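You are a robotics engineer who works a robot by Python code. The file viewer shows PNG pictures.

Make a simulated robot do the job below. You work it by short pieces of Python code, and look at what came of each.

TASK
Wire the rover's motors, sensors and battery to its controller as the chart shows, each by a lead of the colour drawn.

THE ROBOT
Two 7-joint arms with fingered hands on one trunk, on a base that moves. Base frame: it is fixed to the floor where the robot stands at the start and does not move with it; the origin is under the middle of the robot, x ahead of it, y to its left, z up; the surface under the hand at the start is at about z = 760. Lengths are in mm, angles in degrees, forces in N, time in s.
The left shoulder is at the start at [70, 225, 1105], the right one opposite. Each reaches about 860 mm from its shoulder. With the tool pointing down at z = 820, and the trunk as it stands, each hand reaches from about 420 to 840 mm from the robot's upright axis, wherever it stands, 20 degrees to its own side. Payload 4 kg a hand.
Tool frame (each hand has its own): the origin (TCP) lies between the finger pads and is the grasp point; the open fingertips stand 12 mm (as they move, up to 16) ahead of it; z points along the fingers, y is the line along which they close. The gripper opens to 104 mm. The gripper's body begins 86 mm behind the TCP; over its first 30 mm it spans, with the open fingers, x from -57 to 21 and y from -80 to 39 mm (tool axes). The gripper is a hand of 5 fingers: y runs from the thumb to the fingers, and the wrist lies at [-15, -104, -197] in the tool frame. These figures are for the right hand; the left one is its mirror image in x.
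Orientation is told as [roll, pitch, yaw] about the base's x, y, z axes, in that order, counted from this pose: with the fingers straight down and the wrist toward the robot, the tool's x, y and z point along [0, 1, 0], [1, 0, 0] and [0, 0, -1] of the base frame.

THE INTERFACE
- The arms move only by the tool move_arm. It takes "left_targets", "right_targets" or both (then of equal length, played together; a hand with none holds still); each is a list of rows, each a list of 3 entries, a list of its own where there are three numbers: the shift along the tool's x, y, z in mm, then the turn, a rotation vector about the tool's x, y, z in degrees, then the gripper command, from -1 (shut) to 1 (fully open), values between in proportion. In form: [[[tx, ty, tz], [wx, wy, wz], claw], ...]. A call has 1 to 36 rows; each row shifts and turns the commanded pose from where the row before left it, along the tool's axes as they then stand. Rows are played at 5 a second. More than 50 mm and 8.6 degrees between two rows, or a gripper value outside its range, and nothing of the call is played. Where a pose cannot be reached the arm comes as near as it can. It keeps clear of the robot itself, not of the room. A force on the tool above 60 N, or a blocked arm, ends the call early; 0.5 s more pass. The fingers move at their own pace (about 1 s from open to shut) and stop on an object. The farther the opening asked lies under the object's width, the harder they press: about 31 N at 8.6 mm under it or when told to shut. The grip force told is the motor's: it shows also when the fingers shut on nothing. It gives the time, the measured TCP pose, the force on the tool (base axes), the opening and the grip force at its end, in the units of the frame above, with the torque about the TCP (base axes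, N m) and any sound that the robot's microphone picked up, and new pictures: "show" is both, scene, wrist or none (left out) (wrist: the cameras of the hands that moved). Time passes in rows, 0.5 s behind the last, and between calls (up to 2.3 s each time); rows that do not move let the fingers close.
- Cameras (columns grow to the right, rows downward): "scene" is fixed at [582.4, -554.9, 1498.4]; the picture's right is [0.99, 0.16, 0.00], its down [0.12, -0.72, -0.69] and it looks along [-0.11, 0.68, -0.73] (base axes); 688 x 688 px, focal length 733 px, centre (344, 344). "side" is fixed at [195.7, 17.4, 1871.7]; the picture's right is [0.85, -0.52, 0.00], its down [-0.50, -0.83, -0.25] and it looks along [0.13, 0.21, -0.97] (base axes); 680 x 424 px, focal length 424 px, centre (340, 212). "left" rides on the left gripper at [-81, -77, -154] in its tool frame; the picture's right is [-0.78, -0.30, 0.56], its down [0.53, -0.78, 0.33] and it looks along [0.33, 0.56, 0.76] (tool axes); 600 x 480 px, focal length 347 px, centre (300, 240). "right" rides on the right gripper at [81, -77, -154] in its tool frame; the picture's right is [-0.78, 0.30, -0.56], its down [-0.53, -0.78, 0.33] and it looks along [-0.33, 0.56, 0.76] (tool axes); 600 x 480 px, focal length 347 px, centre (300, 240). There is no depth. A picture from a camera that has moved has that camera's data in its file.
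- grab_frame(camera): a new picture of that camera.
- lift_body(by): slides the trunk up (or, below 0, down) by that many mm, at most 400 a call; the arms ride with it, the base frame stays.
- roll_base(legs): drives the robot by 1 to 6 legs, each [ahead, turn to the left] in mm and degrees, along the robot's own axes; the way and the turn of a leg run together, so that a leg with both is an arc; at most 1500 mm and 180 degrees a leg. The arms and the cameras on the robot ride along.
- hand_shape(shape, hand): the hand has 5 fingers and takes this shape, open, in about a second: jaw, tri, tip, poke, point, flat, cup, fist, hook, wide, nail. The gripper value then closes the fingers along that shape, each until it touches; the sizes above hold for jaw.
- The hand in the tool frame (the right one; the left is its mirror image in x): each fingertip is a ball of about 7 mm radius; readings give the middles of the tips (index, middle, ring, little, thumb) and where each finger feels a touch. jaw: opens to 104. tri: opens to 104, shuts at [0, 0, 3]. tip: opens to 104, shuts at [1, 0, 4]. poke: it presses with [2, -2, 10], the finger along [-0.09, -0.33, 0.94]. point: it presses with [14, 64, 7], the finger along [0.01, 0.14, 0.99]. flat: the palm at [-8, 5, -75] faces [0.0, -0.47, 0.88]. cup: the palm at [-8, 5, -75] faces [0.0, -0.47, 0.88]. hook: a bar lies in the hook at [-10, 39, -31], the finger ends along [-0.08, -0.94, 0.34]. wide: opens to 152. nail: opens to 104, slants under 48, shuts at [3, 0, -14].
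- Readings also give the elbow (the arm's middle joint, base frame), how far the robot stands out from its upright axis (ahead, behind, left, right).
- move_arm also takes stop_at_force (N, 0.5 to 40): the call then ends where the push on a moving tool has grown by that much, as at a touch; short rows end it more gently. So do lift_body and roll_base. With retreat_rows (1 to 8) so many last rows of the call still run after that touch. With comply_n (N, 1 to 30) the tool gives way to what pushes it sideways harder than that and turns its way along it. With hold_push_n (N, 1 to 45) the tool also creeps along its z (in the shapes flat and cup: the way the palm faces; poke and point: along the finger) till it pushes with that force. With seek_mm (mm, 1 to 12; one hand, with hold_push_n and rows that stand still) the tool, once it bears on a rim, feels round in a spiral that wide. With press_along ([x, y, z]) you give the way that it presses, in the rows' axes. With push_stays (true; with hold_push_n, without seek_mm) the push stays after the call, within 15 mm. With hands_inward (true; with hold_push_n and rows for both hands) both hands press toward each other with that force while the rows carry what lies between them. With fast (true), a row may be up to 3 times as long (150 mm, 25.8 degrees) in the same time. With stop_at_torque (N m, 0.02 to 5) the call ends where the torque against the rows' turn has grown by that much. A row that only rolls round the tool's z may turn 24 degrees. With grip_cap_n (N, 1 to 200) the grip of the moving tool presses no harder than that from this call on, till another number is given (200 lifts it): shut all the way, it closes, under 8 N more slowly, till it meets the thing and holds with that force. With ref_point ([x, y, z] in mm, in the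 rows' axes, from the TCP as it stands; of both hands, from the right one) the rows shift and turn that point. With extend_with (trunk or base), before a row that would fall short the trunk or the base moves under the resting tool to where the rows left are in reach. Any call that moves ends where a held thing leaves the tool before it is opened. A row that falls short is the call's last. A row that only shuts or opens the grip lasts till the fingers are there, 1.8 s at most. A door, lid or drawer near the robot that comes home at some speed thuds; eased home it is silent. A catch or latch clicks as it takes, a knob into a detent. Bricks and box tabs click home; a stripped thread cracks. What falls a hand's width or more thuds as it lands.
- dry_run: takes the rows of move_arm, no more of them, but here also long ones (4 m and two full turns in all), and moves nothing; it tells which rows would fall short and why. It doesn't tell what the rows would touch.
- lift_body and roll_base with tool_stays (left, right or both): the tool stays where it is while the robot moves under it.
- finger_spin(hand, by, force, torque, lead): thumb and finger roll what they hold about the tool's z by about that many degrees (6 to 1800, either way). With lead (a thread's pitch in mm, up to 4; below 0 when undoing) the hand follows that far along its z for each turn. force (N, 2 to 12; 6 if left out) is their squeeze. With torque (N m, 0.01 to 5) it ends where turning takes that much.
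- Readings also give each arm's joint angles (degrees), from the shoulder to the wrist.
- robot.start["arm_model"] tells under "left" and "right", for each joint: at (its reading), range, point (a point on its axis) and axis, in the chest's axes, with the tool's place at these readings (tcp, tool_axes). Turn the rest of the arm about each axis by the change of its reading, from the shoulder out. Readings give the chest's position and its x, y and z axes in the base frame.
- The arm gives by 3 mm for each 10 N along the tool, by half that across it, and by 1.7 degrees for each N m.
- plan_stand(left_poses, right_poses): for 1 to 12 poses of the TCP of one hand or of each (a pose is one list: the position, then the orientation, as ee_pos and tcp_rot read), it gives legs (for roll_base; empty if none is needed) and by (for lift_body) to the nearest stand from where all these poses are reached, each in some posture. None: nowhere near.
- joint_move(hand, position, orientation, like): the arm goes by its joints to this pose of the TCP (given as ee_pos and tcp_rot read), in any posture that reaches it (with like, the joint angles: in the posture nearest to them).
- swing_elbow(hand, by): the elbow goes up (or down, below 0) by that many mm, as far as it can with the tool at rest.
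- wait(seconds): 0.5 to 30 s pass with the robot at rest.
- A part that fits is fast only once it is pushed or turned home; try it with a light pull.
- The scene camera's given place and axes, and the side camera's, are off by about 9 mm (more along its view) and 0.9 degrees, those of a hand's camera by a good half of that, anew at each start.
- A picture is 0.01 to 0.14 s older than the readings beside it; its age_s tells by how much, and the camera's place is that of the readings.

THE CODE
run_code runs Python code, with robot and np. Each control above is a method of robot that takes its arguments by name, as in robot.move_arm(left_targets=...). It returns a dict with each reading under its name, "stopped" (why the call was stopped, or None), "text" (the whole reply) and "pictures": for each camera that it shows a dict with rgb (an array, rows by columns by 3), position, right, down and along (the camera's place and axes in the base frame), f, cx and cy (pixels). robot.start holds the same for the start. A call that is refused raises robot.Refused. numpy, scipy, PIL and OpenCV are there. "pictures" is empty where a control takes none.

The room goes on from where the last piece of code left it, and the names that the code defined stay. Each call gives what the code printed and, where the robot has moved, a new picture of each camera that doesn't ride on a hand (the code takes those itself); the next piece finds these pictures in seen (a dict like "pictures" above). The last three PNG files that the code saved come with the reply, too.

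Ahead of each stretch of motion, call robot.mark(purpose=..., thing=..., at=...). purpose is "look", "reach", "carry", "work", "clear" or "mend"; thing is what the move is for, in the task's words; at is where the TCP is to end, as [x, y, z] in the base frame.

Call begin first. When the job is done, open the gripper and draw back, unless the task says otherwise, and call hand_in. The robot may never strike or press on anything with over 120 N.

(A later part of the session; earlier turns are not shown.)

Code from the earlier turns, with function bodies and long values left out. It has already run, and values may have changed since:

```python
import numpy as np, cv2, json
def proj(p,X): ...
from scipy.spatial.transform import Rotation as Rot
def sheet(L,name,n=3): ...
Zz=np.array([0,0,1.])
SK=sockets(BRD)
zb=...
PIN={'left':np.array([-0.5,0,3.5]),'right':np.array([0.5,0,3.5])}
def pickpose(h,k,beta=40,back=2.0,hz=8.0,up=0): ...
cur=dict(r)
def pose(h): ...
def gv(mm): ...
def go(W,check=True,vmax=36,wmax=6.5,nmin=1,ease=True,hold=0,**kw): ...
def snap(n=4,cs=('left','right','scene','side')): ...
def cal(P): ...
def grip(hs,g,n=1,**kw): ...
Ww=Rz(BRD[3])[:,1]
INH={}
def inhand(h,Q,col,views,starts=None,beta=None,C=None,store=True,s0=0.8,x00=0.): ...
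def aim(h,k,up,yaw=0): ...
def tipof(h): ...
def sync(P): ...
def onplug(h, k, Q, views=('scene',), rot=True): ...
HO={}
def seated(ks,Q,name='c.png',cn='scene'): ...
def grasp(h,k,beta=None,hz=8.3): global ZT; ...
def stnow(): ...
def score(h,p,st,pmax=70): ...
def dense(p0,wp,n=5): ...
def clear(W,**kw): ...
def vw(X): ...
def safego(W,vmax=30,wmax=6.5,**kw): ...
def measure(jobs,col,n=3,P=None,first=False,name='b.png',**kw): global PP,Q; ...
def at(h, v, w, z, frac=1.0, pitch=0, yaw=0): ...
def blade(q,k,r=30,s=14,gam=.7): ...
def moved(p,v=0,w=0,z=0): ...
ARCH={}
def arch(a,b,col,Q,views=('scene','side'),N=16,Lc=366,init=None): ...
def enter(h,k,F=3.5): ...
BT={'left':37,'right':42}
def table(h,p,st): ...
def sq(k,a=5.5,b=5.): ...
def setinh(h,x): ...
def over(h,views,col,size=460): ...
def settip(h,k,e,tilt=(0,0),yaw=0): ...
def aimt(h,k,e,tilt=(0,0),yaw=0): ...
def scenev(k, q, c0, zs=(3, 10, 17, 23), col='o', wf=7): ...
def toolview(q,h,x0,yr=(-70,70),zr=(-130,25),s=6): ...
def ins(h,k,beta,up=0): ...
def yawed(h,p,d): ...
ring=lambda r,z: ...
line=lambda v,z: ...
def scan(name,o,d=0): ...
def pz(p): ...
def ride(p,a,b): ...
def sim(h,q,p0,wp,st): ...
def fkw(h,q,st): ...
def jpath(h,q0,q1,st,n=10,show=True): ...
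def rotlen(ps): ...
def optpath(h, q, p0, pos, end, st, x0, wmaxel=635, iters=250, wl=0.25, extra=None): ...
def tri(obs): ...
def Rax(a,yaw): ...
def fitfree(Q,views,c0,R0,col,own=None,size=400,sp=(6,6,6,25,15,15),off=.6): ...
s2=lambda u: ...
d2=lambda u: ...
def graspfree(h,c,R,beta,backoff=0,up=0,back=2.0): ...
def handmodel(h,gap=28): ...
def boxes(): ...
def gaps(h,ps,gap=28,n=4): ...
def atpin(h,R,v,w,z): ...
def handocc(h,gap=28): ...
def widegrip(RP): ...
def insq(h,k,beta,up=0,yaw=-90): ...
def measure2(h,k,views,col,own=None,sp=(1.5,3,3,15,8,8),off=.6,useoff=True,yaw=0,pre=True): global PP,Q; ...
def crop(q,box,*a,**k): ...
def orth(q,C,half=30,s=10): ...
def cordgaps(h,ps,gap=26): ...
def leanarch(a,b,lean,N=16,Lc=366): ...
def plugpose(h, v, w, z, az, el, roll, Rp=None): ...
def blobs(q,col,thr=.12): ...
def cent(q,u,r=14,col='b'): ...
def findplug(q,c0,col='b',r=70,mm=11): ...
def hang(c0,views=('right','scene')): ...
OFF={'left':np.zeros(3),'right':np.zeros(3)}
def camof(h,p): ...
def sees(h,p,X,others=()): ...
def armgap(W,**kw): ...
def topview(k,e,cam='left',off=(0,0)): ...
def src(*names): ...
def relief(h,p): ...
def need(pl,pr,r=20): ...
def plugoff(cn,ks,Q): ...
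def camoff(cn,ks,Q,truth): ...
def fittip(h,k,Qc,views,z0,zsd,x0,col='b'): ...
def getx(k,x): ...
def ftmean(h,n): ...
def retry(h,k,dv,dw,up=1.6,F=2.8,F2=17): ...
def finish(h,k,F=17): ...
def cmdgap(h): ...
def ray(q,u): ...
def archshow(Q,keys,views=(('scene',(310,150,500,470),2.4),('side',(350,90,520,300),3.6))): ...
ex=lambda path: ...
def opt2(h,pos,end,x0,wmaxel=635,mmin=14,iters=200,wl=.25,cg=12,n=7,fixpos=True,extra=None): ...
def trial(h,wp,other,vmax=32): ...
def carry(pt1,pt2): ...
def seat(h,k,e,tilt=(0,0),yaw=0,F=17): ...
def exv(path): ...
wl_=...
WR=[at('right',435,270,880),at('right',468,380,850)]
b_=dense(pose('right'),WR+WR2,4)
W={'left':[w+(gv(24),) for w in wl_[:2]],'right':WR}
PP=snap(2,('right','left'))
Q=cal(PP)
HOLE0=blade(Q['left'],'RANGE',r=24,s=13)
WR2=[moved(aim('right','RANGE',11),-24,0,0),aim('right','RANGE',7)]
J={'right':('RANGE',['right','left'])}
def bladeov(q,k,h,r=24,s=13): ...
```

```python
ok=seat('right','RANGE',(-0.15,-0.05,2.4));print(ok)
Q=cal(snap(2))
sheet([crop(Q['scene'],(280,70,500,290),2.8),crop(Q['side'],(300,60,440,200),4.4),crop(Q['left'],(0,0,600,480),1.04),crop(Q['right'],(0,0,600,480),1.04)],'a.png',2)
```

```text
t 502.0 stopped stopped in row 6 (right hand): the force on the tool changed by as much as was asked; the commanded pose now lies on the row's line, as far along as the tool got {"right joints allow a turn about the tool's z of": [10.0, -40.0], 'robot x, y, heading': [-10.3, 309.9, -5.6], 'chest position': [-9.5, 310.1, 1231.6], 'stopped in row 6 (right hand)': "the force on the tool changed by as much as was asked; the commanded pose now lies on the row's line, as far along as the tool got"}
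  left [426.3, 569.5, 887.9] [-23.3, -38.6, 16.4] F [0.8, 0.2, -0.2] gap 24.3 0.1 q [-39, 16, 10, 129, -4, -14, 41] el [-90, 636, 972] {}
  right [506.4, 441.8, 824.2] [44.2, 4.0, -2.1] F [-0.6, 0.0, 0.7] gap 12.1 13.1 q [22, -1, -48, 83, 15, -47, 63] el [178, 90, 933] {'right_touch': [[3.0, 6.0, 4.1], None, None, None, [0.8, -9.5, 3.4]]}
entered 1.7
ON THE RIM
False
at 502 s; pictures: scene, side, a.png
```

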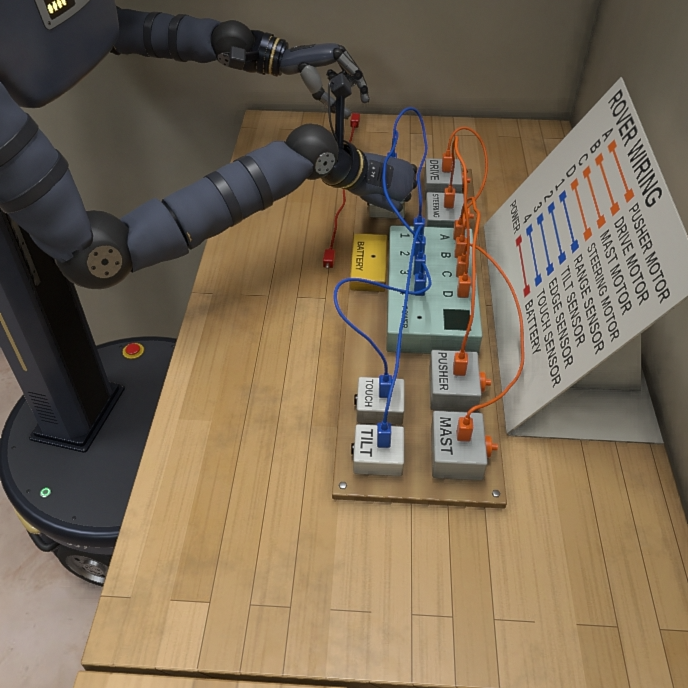

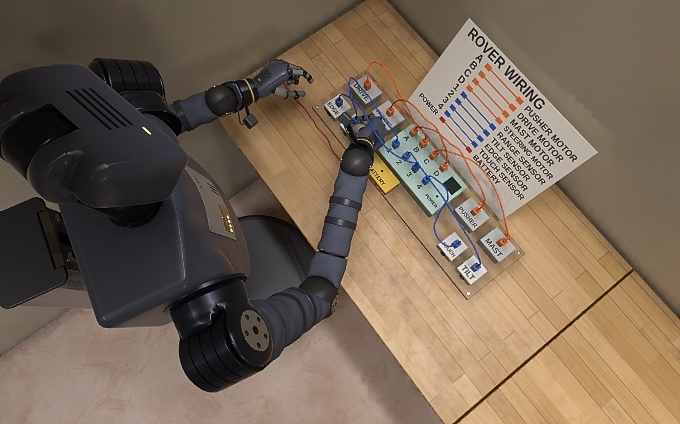

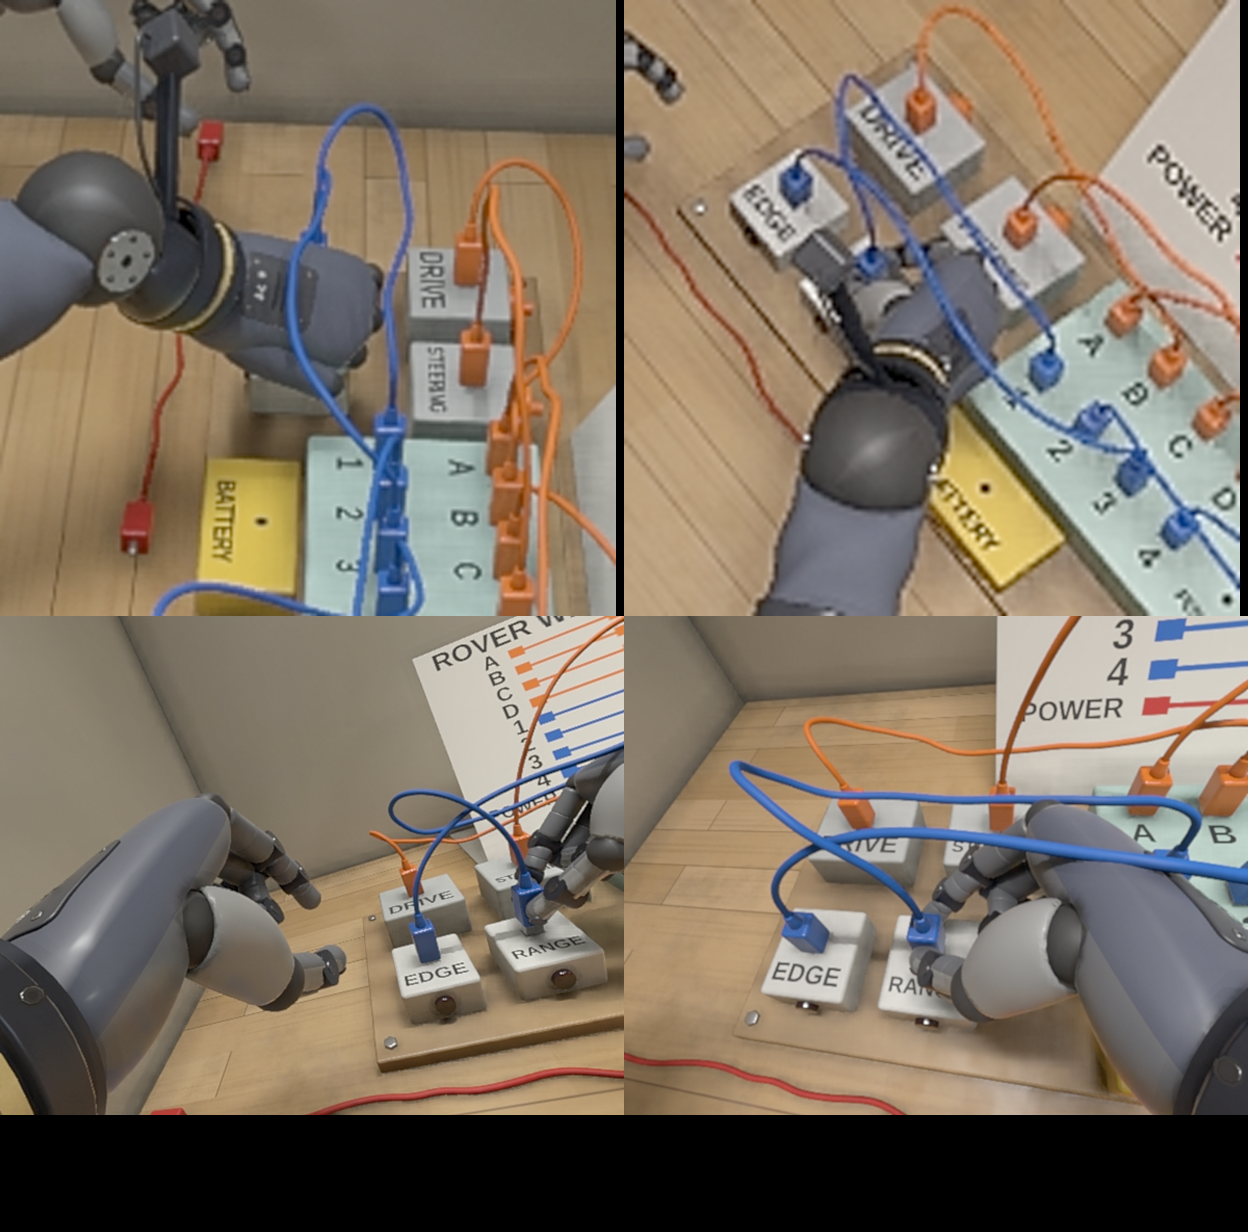

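```python
Q=cal(snap(4,('left',)));sheet([blade(Q['left'],'RANGE',r=24,s=13)],'a.png',1)
```

```text
at 502 s; pictures: a.png
```

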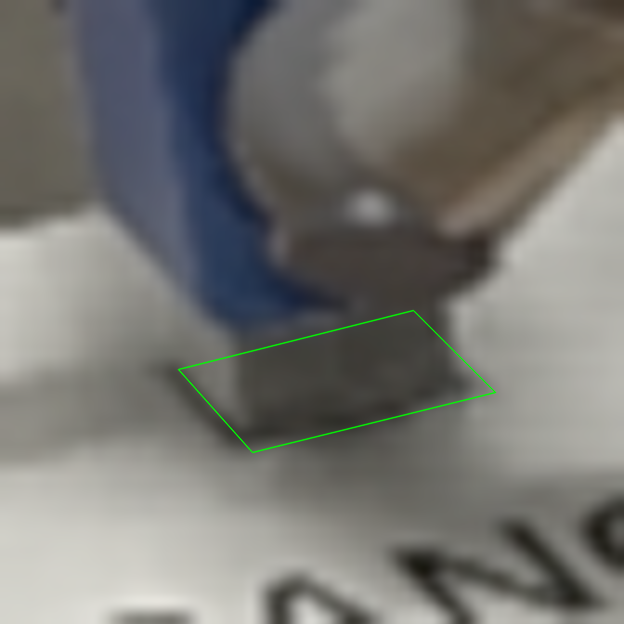

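```python
ok=finish('right','RANGE');print(ok)
```

```text
right home: heard snap F [-3.4, -1.4, 15.9] grip 23.9 sank 11.0 z 815.0 None rot [45.0, 3.4, -2.1]
right pull: force [-0.3, 2.3, -4.7] [-1.44, 1.68, 1.52] rose 4.0 None None
True
at 506 s; pictures: scene, side
```

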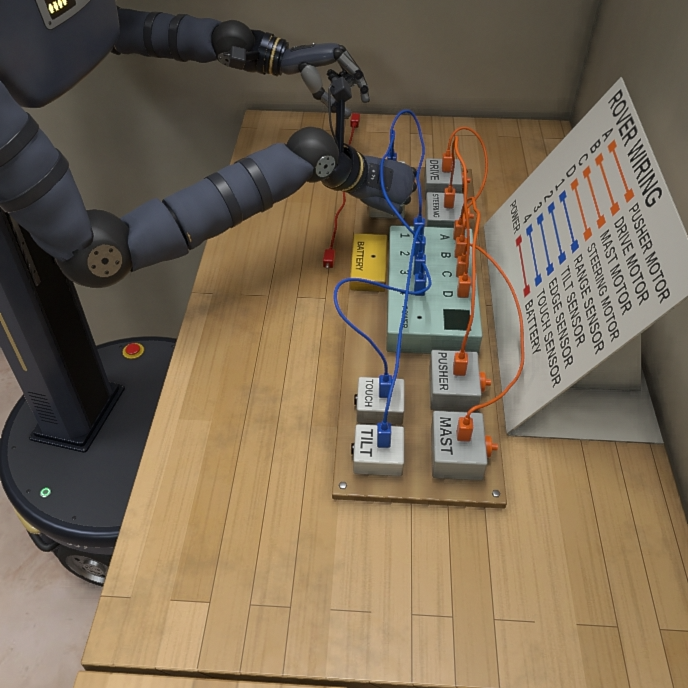

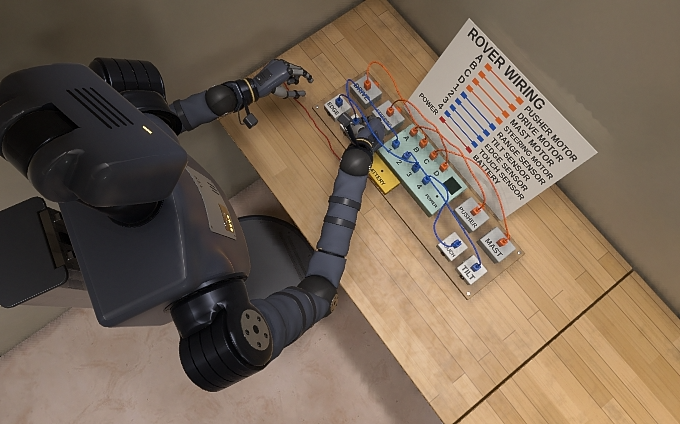

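```python
p=pose('right')
WR=[moved(p,0,-18,7),moved(p,-30,-24,9),moved(p,-75,-28,10),moved(p,-110,-40,14)]
b_=dense(p,WR,4);print(gaps('right',b_[2:],26,5));print([gaps('right',[q_],26,1)[0] for q_ in b_]);print(clear({'right':WR},vmax=14),armgap({'right':WR},vmax=14))
```

```text
[('plug RANGE', 6), ('ctl', 8), ('relief RANGE', 12), ('relief s1', 13), ('RANGE', 13)]
[('plug RANGE', 5), ('plug RANGE', 5), ('plug RANGE', 6), ('ctl', 9), ('ctl', 8), ('ctl', 9), ('ctl', 12), ('plug RANGE', 14), ('RANGE', 17), ('RANGE', 18), ('RANGE', 21), ('RANGE', 28), ('bat', 34), ('bat', 39), ('bat', 43), ('bat', 48)]
11 rows; cam-cam 178 wr-wr 357 cam-other 213 pin-pin [167, 174, 173, 169, 168, 167, 168, 171, 176, 181, 184] 184
   right cam zmin 1003 wall gap hand 364 elbow 604 margin 22 q end [7, 10, -49, 108, 9, -54, 66] el [90, 25, 908]
True [141, 149, 148, 145, 144, 141, 135, 131, 129, 130, 130]
at 506 s; pictures: scene, side
```

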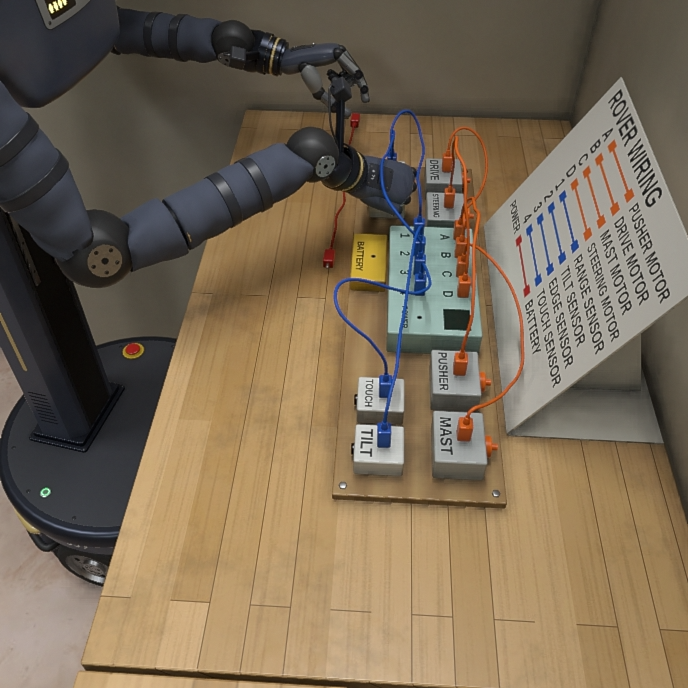

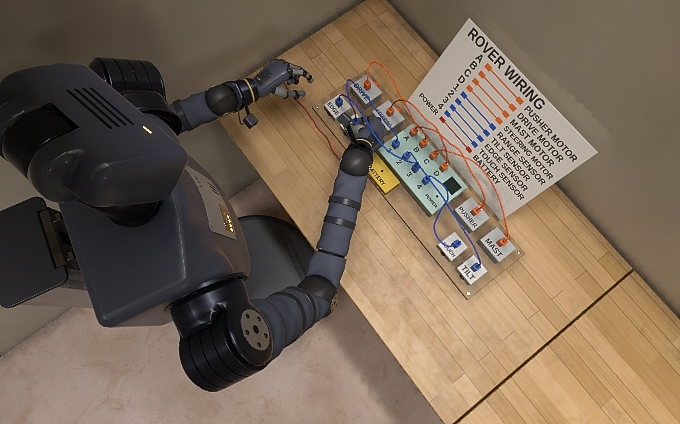

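```python
WR=[moved(p,0,-17,9),moved(p,-30,-23,11),moved(p,-75,-28,12),moved(p,-110,-40,16)]
robot.mark(purpose='clear',thing='blue lead plug in RANGE sensor',at=WR[-1][0].tolist())
grip(['right'],gv(26))
r=go({'right':WR},vmax=14,stop_at_force=2.5,check=False);print(r.get('heard'))
PP=snap(4);sync(PP);Q=cal(PP);seated(['RANGE','EDGE','s1','s2','s3'],Q)
sheet([crop(Q['scene'],(280,70,520,350),2.3),crop(Q['side'],(300,60,500,260),3.1),crop(Q['left'],(0,0,600,480),1.04),crop(Q['right'],(0,0,600,480),1.04)],'a.png',2)
```

```text
t 507.4 stopped None {"right joints allow a turn about the tool's z of": [10.0, -40.0], 'robot x, y, heading': [-10.3, 309.9, -5.6], 'chest position': [-10.1, 310.0, 1232.0]}
  left [426.7, 569.3, 887.0] [-23.1, -38.6, 16.5] F [0.2, -0.1, 0.6] gap 24.3 0.1 q [-39, 16, 10, 129, -4, -14, 41] el [-90, 636, 972] {'left_mean force': [0.26, 0.18, 0.0]}
  right [507.2, 443.7, 818.9] [44.0, 4.1, -2.3] F [0.4, 0.4, 0.4] gap 24.1 0.0 q [22, -2, -48, 82, 15, -46, 62] el [178, 94, 927] {'right_mean force': [-0.44, 0.09, -0.28]}
t 513.2 stopped None {"right joints allow a turn about the tool's z of": [30.0, -280.0], 'robot x, y, heading': [-10.3, 309.9, -5.6], 'chest position': [-10.3, 309.9, 1231.9]}
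  left [426.5, 569.2, 887.1] [-23.1, -38.6, 16.5] F [-0.6, 0.2, -0.1] gap 24.3 0.0 q [-39, 16, 10, 129, -4, -14, 41] el [-90, 636, 972] {}
  right [400.8, 393.8, 836.4] [44.2, 4.1, -2.2] F [0.3, 0.0, -0.2] gap 24.6 0.1 q [7, 10, -49, 109, 9, -54, 66] el [87, 34, 908] {}
None
RANGE gap under body -0.2, v -0.2
EDGE gap under body 0.0, v 0.0
s1 gap under body -0.0, v -0.5
s2 gap under body -0.0, v -0.1
s3 gap under body 0.4, v 0.1
at 513 s; pictures: scene, side, c.png, a.png
```

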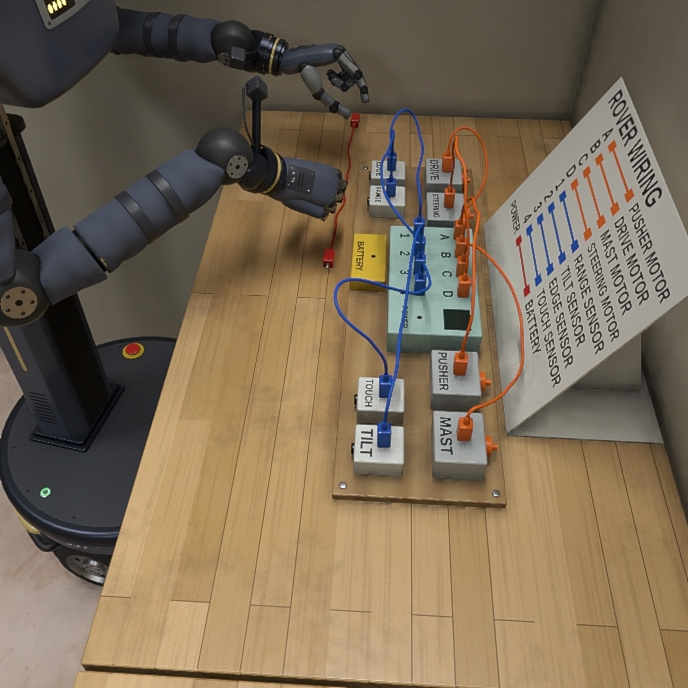

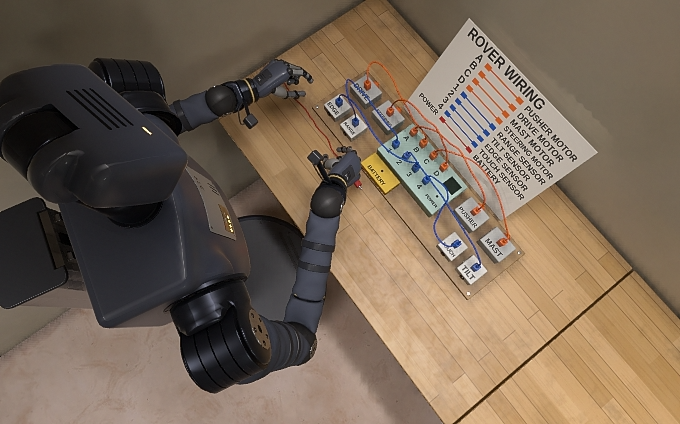

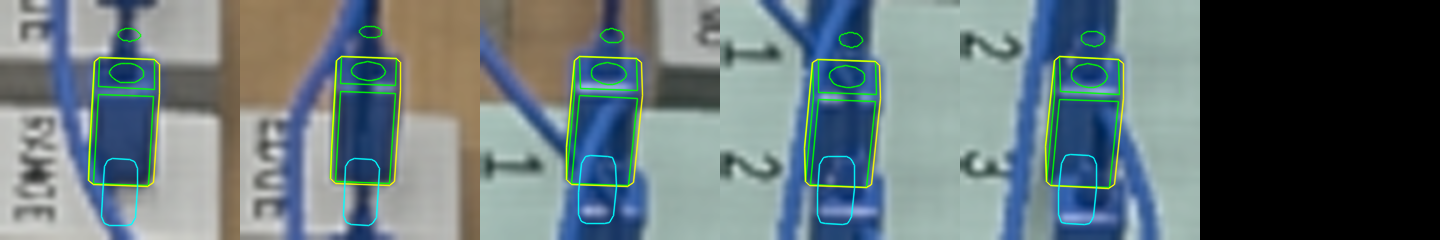

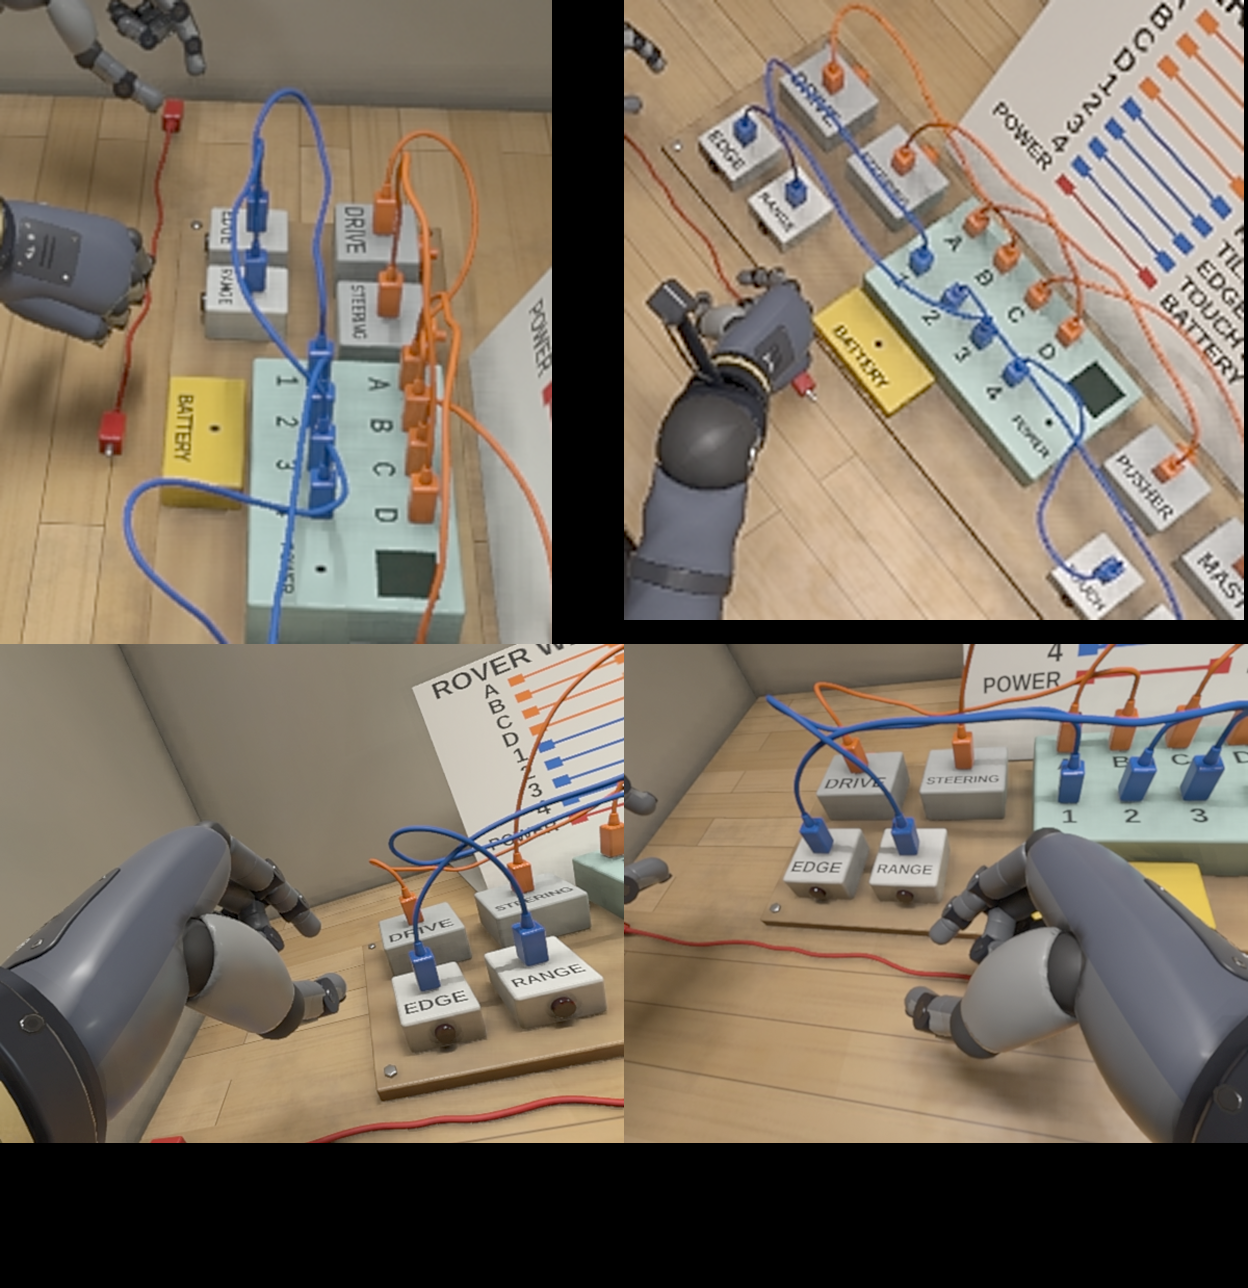

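```python
arch('s3','EDGE','b',Q,views=('scene','side'),init=ARCH[('s3','EDGE')]);arch('s4','TOUCH','b',Q,views=('scene','side'),init=ARCH[('s4','TOUCH')]);arch('s2','TILT','b',Q,views=('scene','side'),init=ARCH[('s2','TILT')])
st=stnow();ZT=zb
def rolled(h,p,a,d):
    pin=p[0]+p[1]@PIN[h];R=Rot.from_rotvec(np.radians(d)*a).as_matrix()@p[1];return pin-R@PIN[h],R
print('pickup RR')
for bb in(42,46,50):
    for yw in(0,6,10):
        print(bb,yw,[(pt,gaps('right',[p_],22,3),round(score('right',p_,st))) for pt in(0,6) for p_ in [moved(rolled('right',yawed('right',pickpose('right','RR',bb,hz=7.4+pt*.22),yw),-Ww,pt),-1,0,0)]])
print('POWER')
for bb in(42,46,50):
    for yw in(-55,-70,-85,-100):
        p_=yawed('right',ins('right','POWER',bb),yw);ph=moved(p_,0,0,14);print(bb,yw,gaps('right',[p_],24,3),round(score('right',p_,st)),{a:b for a,b in cordgaps('right',[p_,ph],13).items() if b<25})
print('BATTERY')
for bb in(35,40):
    for yw in(15,30,45,60,75):
        p_=yawed('left',ins('left','BATTERY',bb),yw);ph=moved(p_,0,0,14);print(bb,yw,gaps('left',[p_],24,3),round(score('left',p_,st)),{a:b for a,b in cordgaps('left',[p_,ph],13).items() if b<25})
```

```text
s3 EDGE cost 29 [[588, 194, 850], [566, 205, 887], [539, 235, 907], [527, 278, 916], [530, 324, 916], [539, 368, 912], [545, 412, 901], [545, 449, 876], [545, 473, 838]]
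s4 TOUCH cost 62 [[588, 152, 850], [591, 126, 883], [582, 85, 893], [544, 63, 902], [505, 50, 921], [481, 15, 931], [501, -18, 914], [532, -24, 881], [545, -22, 838]]
s2 TILT cost 26 [[588, 236, 850], [581, 205, 880], [574, 161, 892], [569, 114, 894], [565, 68, 893], [560, 22, 890], [555, -24, 885], [551, -68, 871], [545, -97, 838]]
pickup RR
42 0 [(0, [('bat', -1), ('board', 0), ('table', 1)], 9), (6, [('bat', 1), ('table', 2), ('board', 4)], 10)]
42 6 [(0, [('board', 1), ('table', 1), ('bat', 3)], 12), (6, [('table', 2), ('board', 5), ('bat', 5)], 13)]
42 10 [(0, [('table', 1), ('board', 2), ('bat', 5)], 14), (6, [('table', 2), ('board', 5), ('bat', 7)], 15)]
46 0 [(0, [('bat', -2), ('board', 1), ('table', 1)], 11), (6, [('bat', 1), ('table', 2), ('board', 5)], 12)]
46 6 [(0, [('table', 1), ('board', 2), ('bat', 2)], 14), (6, [('table', 2), ('bat', 5), ('board', 5)], 14)]
46 10 [(0, [('table', 1), ('board', 2), ('bat', 5)], 16), (6, [('table', 2), ('board', 6), ('bat', 7)], 16)]
50 0 [(0, [('bat', -2), ('table', 1), ('board', 1)], 12), (6, [('table', 2), ('bat', 2), ('board', 5)], 14)]
50 6 [(0, [('table', 1), ('bat', 2), ('board', 2)], 15), (6, [('table', 2), ('bat', 4), ('board', 6)], 16)]
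50 10 [(0, [('table', 1), ('board', 3), ('bat', 4)], 17), (6, [('table', 2), ('board', 6), ('bat', 7)], 18)]
POWER
42 -55 [('ctl', 7), ('plug s4', 20), ('relief s4', 25)] 36 {'s4-TOUCH': -13, 's2-TILT': -6}
42 -70 [('ctl', 7), ('plug s4', 16), ('relief s4', 21)] 31 {'s4-TOUCH': -11, 's2-TILT': -8}
42 -85 [('ctl', 7), ('plug s4', 10), ('relief s4', 15)] 23 {'s4-TOUCH': -5, 's2-TILT': 1}
42 -100 [('plug s4', 4), ('ctl', 7), ('relief s4', 8)] 19 {'s4-TOUCH': 7, 's2-TILT': 8}
46 -55 [('ctl', 7), ('plug s4', 20), ('relief s4', 25)] 34 {'s4-TOUCH': -8, 's2-TILT': -5}
46 -70 [('ctl', 7), ('plug s4', 16), ('relief s4', 21)] 29 {'s4-TOUCH': -9, 's2-TILT': -3}
46 -85 [('ctl', 7), ('plug s4', 10), ('relief s4', 16)] 24 {'s4-TOUCH': -4, 's2-TILT': 5}
46 -100 [('plug s4', 3), ('ctl', 7), ('relief s4', 8)] 19 {'s4-TOUCH': 10, 's2-TILT': 12}
50 -55 [('ctl', 7), ('plug s4', 20), ('relief s4', 25)] 33 {'s4-TOUCH': -11, 's2-TILT': -8}
50 -70 [('ctl', 7), ('plug s4', 16), ('relief s4', 21)] 26 {'s4-TOUCH': -11, 's2-TILT': 1}
50 -85 [('ctl', 7), ('plug s4', 11), ('relief s4', 16)] 22 {'s4-TOUCH': 0, 's2-TILT': 9}
50 -100 [('plug s4', 3), ('ctl', 7), ('relief s4', 9)] 19 {'s4-TOUCH': 14, 's2-TILT': 16}
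BATTERY
35 15 [('ctl', -3), ('bat', 7), ('plug s1', 19)] 17 {'s3-EDGE': 0}
35 30 [('ctl', 0), ('bat', 7), ('plug s1', 27)] 19 {'s3-EDGE': 4}
35 45 [('ctl', 4), ('bat', 7), ('board', 31)] 23 {'s3-EDGE': 13}
35 60 [('bat', 7), ('ctl', 10), ('board', 31)] 15 {'s3-EDGE': 23}
35 75 [('bat', 7), ('ctl', 14), ('board', 31)] 12 {}
40 15 [('ctl', -3), ('bat', 7), ('plug s1', 19)] 15 {'s3-EDGE': 5}
40 30 [('ctl', 0), ('bat', 7), ('plug s1', 28)] 17 {'s3-EDGE': 10}
40 45 [('ctl', 5), ('bat', 7), ('board', 31)] 23 {'s3-EDGE': 19}
40 60 [('bat', 7), ('ctl', 10), ('board', 31)] 16 {}
40 75 [('bat', 7), ('ctl', 14), ('board', 31)] 13 {}
at 513 s; pictures: none, as the robot has not moved
```

```python
BT['right']=48
def rrpose(up=0,P=None):
    p_=P or pickpose('right','RR',48,hz=8.4,up=up);return moved(rolled('right',yawed('right',p_,8),-Ww,5),-0.8,0,0)
hr=rrpose(24);hl=pickpose('left','RL',40,hz=7.2,up=22)
table('right',hr,st)
wl2,xl=opt2('left',[(485,630,850)],[hl],np.array([-28,-2,22.]),wmaxel=645,mmin=11,iters=70)
wr2,xr=opt2('right',[(430,300,840)],[hr],np.array([0,5,5.]),mmin=9,iters=70,cg=14)
W={'left':[w+(gv(24),) for w in wl2],'right':[w+(gv(22),) for w in wr2]}
print(clear(W,vmax=24),armgap(W,vmax=24));b_=dense(pose('right'),wr2,6);print(gaps('right',b_,24),cordgaps('right',b_))
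```

```text
right -30.0 [-7, -26, -40, 83, -77, -69, 18] m -3 el [53, 231, 941] r 85
   right -15.0 [0, -19, -49, 83, -67, -79, 21] m 4 el [81, 191, 924] r 134
   right 0.0 [8, -13, -58, 83, -57, -88, 26] m 10 el [116, 154, 919] r 183
   right 15.0 [17, -9, -68, 83, -46, -96, 32] m 14 el [156, 123, 924] r 232
   right 30.0 [26, -6, -78, 83, -33, -102, 40] m 13 el [199, 100, 941] r 277
   right 45.0 [36, -5, -89, 83, -20, -107, 50] m 8 el [241, 86, 966] r 315
   right 60.0 [45, -5, -99, 83, -6, -109, 60] m 6 el [280, 82, 1000] r 346
   right 75.0 [55, -8, -110, 83, 9, -109, 71] m 6 el [312, 89, 1038] r 367
   right 90.0 [63, -12, -120, 83, 23, -106, 81] m 9 el [337, 106, 1080] r 378
left cost 20 [-27.  -3.  22.] rot 79 elbow w max 645 margin 13 [-21.  20.   0. 115. -36. -66.   8.] [62, 644, 934]
right cost 22 [12. -5.  2.] rot 88 elbow w max 95 margin 11 [  29.   -5.  -81.   83.  -30. -104.   43.] [211, 95, 947]
18 rows; cam-cam 81 wr-wr 168 cam-other 136 pin-pin [196, 242, 283, 318, 344, 367, 387, 402, 410] 411
   left cam zmin 833 wall gap hand 45 elbow 20 margin 13 q end [-21, 21, -1, 115, -36, -67, 8] el [64, 649, 936]
   right cam zmin 852 wall gap hand 272 elbow 579 margin 11 q end [29, -5, -82, 83, -29, -104, 43] el [212, 94, 948]
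True [132, 130, 128, 125, 122, 120, 118, 117, 111, 103, 94, 85, 74, 63, 53, 42, 36, 33]
[('bat', 12), ('board', 22), ('table', 26), ('ctl', 55)] {'C-MAST': 181, 's4-TOUCH': 159, 'B-DRIVE': 166, 'A-PUSHER': 158, 'D-STEERING': 153, 's3-EDGE': 50, 's2-TILT': 109}
at 513 s; pictures: scene, side
```

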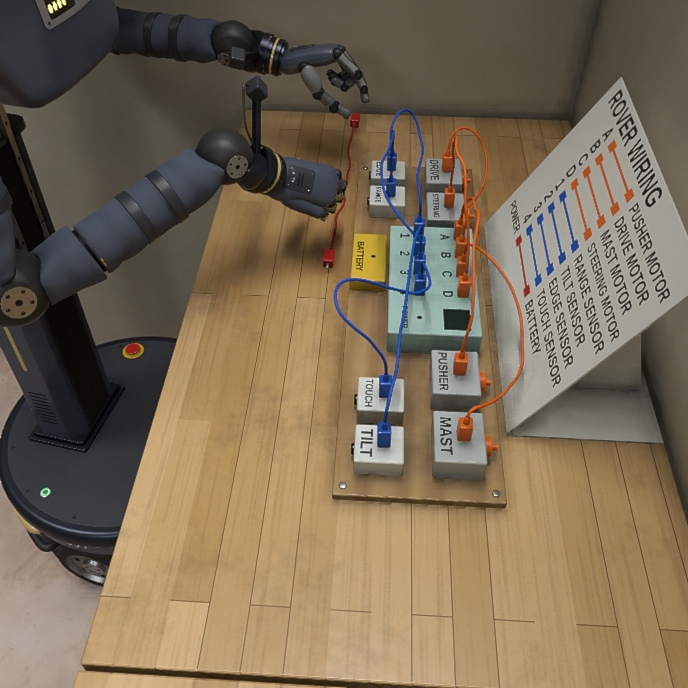

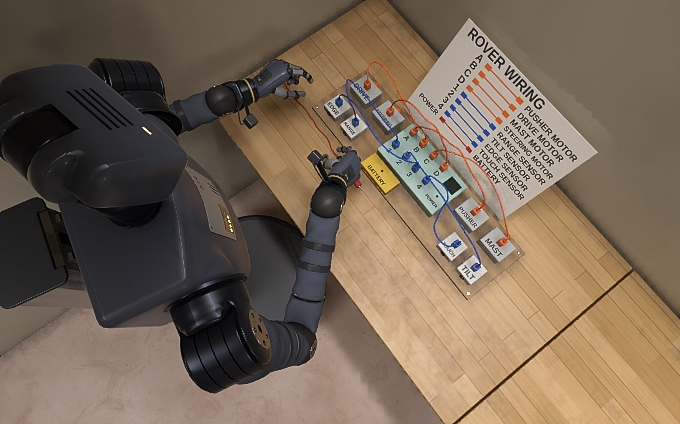

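```python
robot.mark(purpose='reach',thing='red lead for POWER - BATTERY',at=hr[0].tolist())
safego(W,vmax=24,hold=1);print(vw(np.array(cur['left_elbow'])))
PP=snap(3);sync(PP);Q=cal(PP);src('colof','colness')
L=onplug('left','RL',Q,())+onplug('right','RR',Q,('scene',))
sheet(L+[crop(Q['left'],(150,130,450,430),1.2),crop(Q['right'],(150,130,450,430),1.2)],'a.png',3)
```

```text
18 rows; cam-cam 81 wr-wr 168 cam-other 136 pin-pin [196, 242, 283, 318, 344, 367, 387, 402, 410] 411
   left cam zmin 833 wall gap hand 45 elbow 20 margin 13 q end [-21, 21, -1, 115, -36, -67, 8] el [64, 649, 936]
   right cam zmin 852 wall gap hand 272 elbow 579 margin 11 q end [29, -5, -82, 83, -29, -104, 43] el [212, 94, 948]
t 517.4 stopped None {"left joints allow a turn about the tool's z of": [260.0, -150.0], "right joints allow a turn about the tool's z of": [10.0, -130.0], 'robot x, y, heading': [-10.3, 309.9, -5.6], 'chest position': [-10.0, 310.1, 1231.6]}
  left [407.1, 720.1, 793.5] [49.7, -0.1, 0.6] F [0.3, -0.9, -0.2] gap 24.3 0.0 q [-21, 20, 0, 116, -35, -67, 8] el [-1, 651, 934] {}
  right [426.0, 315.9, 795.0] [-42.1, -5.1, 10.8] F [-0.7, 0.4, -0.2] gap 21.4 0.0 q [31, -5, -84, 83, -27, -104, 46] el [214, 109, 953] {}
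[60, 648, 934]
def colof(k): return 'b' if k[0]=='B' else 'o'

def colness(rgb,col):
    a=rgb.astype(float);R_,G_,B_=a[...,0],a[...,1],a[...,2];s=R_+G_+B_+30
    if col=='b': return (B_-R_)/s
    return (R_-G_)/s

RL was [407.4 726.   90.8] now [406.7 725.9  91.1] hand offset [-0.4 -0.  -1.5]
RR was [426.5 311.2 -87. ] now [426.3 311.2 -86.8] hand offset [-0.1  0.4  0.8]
at 517 s; pictures: scene, side, a.png
```

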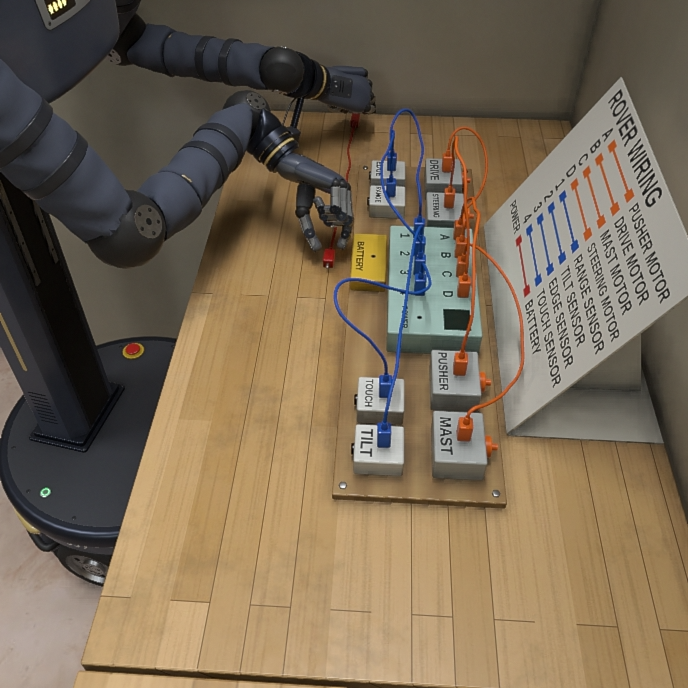

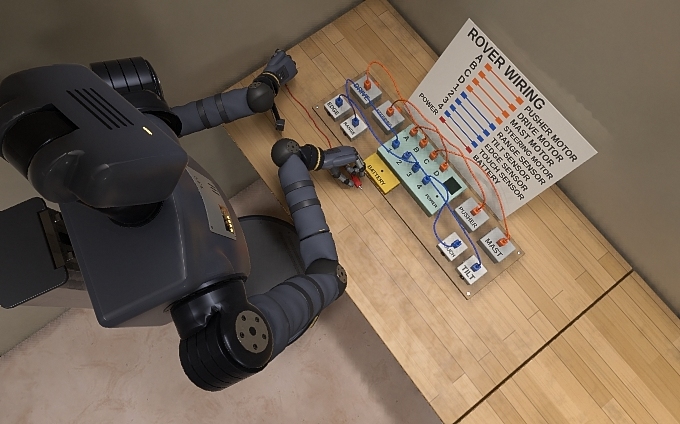

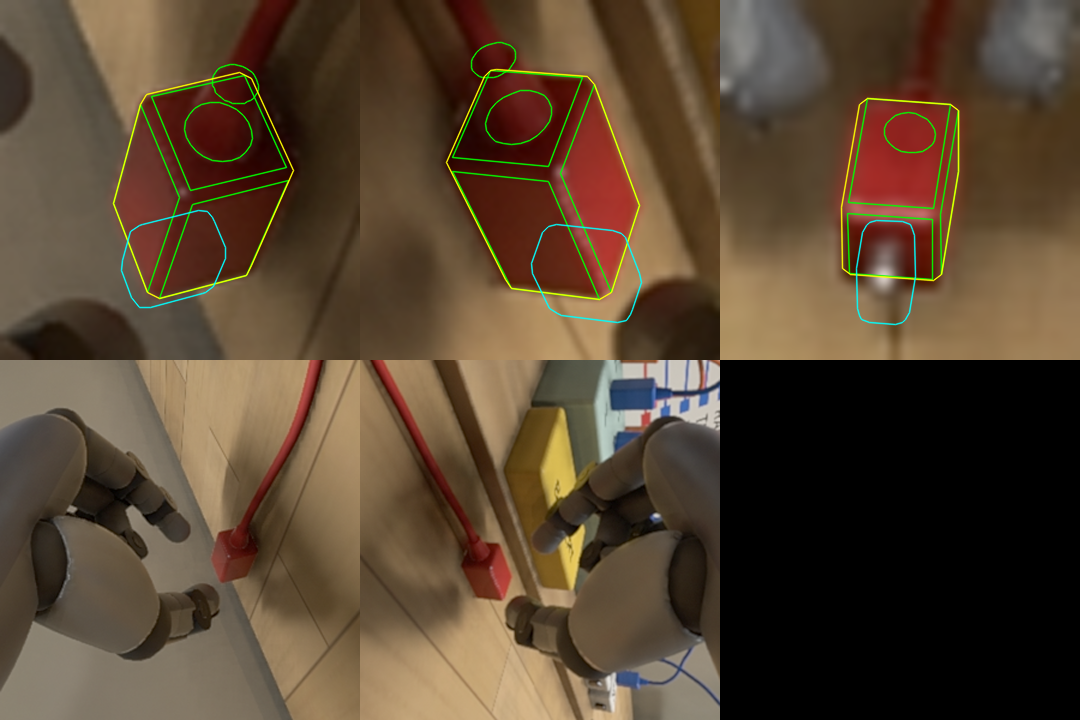

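```python
HO['left'][2]*=.6
W={'left':[grasp('left','RL',40,7.3)],'right':[rrpose(P=grasp('right','RR',48,8.4))]}
print(gaps('right',[W['right'][0]],22,3))
r=go(W,vmax=8,stop_at_force=3.5,hold=1)
print(r.get('right_touch'),r.get('left_touch'))
Q=cal(snap(2,('right','left','scene')));sheet([crop(Q['left'],(150,130,450,430),1.6),crop(Q['right'],(150,130,450,430),1.6),crop(Q['scene'],(290,190,390,290),4.8)],'a.png',3)
```

```text
[('table', 3), ('bat', 6), ('board', 6)]
t 518.8 stopped None {"left joints allow a turn about the tool's z of": [250.0, -140.0], "right joints allow a turn about the tool's z of": [10.0, -130.0], 'robot x, y, heading': [-10.3, 309.9, -5.6], 'chest position': [-10.1, 310.1, 1231.6]}
  left [405.6, 721.5, 772.7] [50.2, -0.2, 1.0] F [-0.5, 0.5, 0.3] gap 24.3 0.0 q [-21, 19, -1, 112, -38, -64, 11] el [0, 641, 932] {}
  right [425.4, 316.5, 773.1] [-42.7, -5.1, 11.3] F [-0.2, -0.3, -0.4] gap 21.3 0.1 q [30, -5, -85, 79, -28, -102, 48] el [204, 116, 948] {'right_touch': [None, None, None, None, [3.1, -22.0, 11.9]]}
[None, None, None, None, [3.1, -22.0, 11.9]] None
at 519 s; pictures: scene, side, a.png
```

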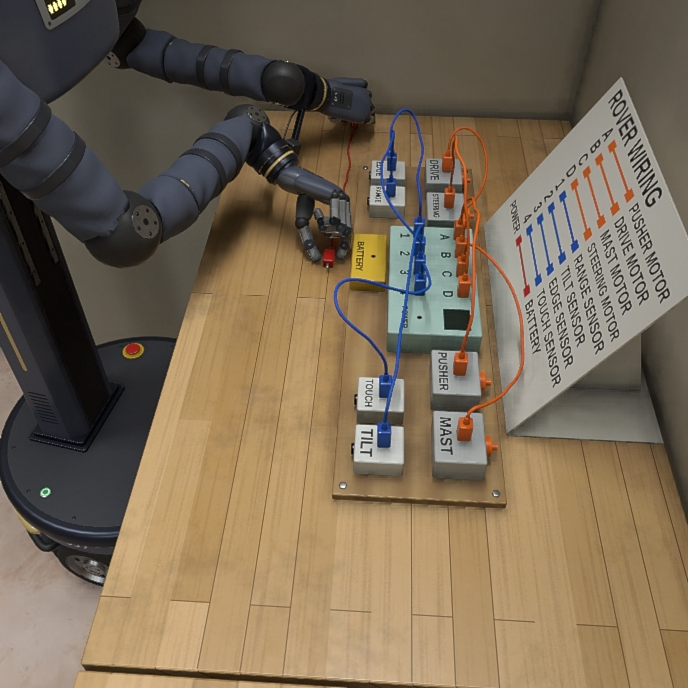

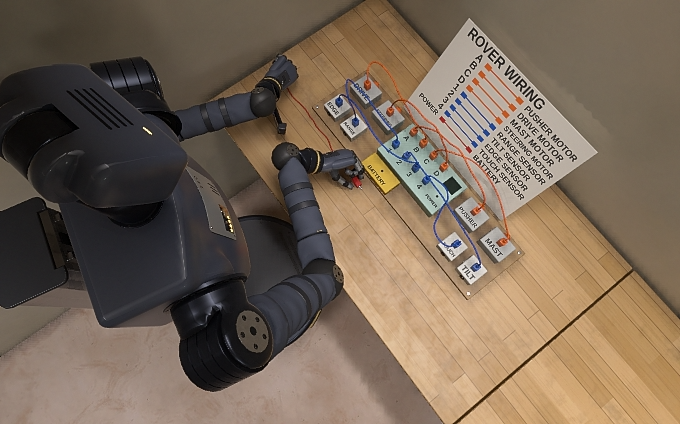

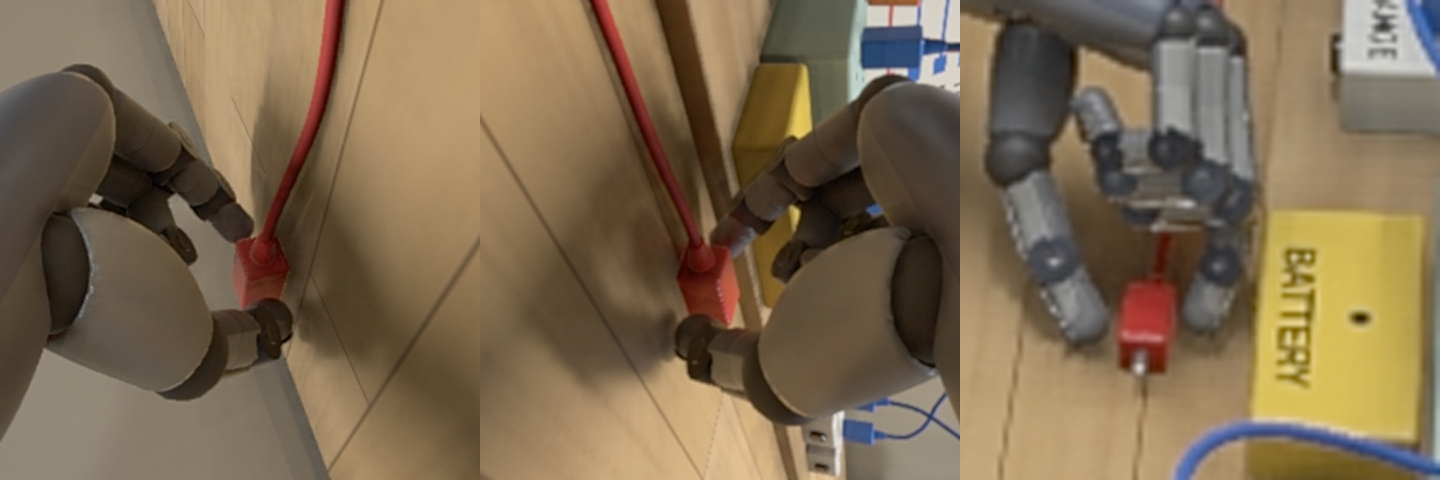

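```python
grip(['left','right'],-1.0,grip_cap_n=13)
PP=snap(2,('left','right','scene'));sync(PP);Q=cal(PP)
sheet(inhand('left',Q,'o',['left'],beta=40)+inhand('right',Q,'o',['right','scene'],beta=48),'a.png',3)
```

```text
t 520.1 stopped None {"left joints allow a turn about the tool's z of": [250.0, -140.0], "right joints allow a turn about the tool's z of": [10.0, -130.0], 'robot x, y, heading': [-10.3, 309.9, -5.6], 'chest position': [-10.2, 310.0, 1231.6]}
  left [405.4, 721.6, 772.7] [50.4, -0.1, 1.1] F [-0.2, 0.0, 1.1] gap 13.7 13.6 q [-21, 19, -1, 112, -38, -64, 11] el [0, 641, 932] {'left_mean force': [-0.03, -0.18, 0.16], 'left_touch': [[-1.5, 9.0, 4.1], None, None, None, [-1.3, -7.4, 3.0]]}
  right [425.2, 316.4, 772.9] [-42.7, -5.0, 11.3] F [0.2, -0.3, -1.0] gap 12.0 5.4 q [30, -5, -85, 79, -28, -102, 48] el [204, 116, 948] {'right_mean force': [-0.16, -0.1, 0.34], 'right_touch': [[1.4, 6.8, 4.2], None, None, None, [0.3, -9.3, 2.5]]}
left ['left'] cost 0.109 [0.1, -0.3, 0.8, 0.1, -1.7, 1.1, 0.1] sd [0.7, 0.5, 0.3, 2.3, 1.8, 2.4, 0.4] tip [407.6, 750.0, 767.6]
right ['right', 'scene'] cost 0.310 [0.1, 0.9, -1.1, -2.8, -0.4, -4.8, 0.4, 0.1, 0.2] sd [0.5, 0.3, 0.2, 1.3, 0.9, 1.0, 0.3] tip [426.8, 286.0, 769.6]
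at 520 s; pictures: scene, side, a.png
```

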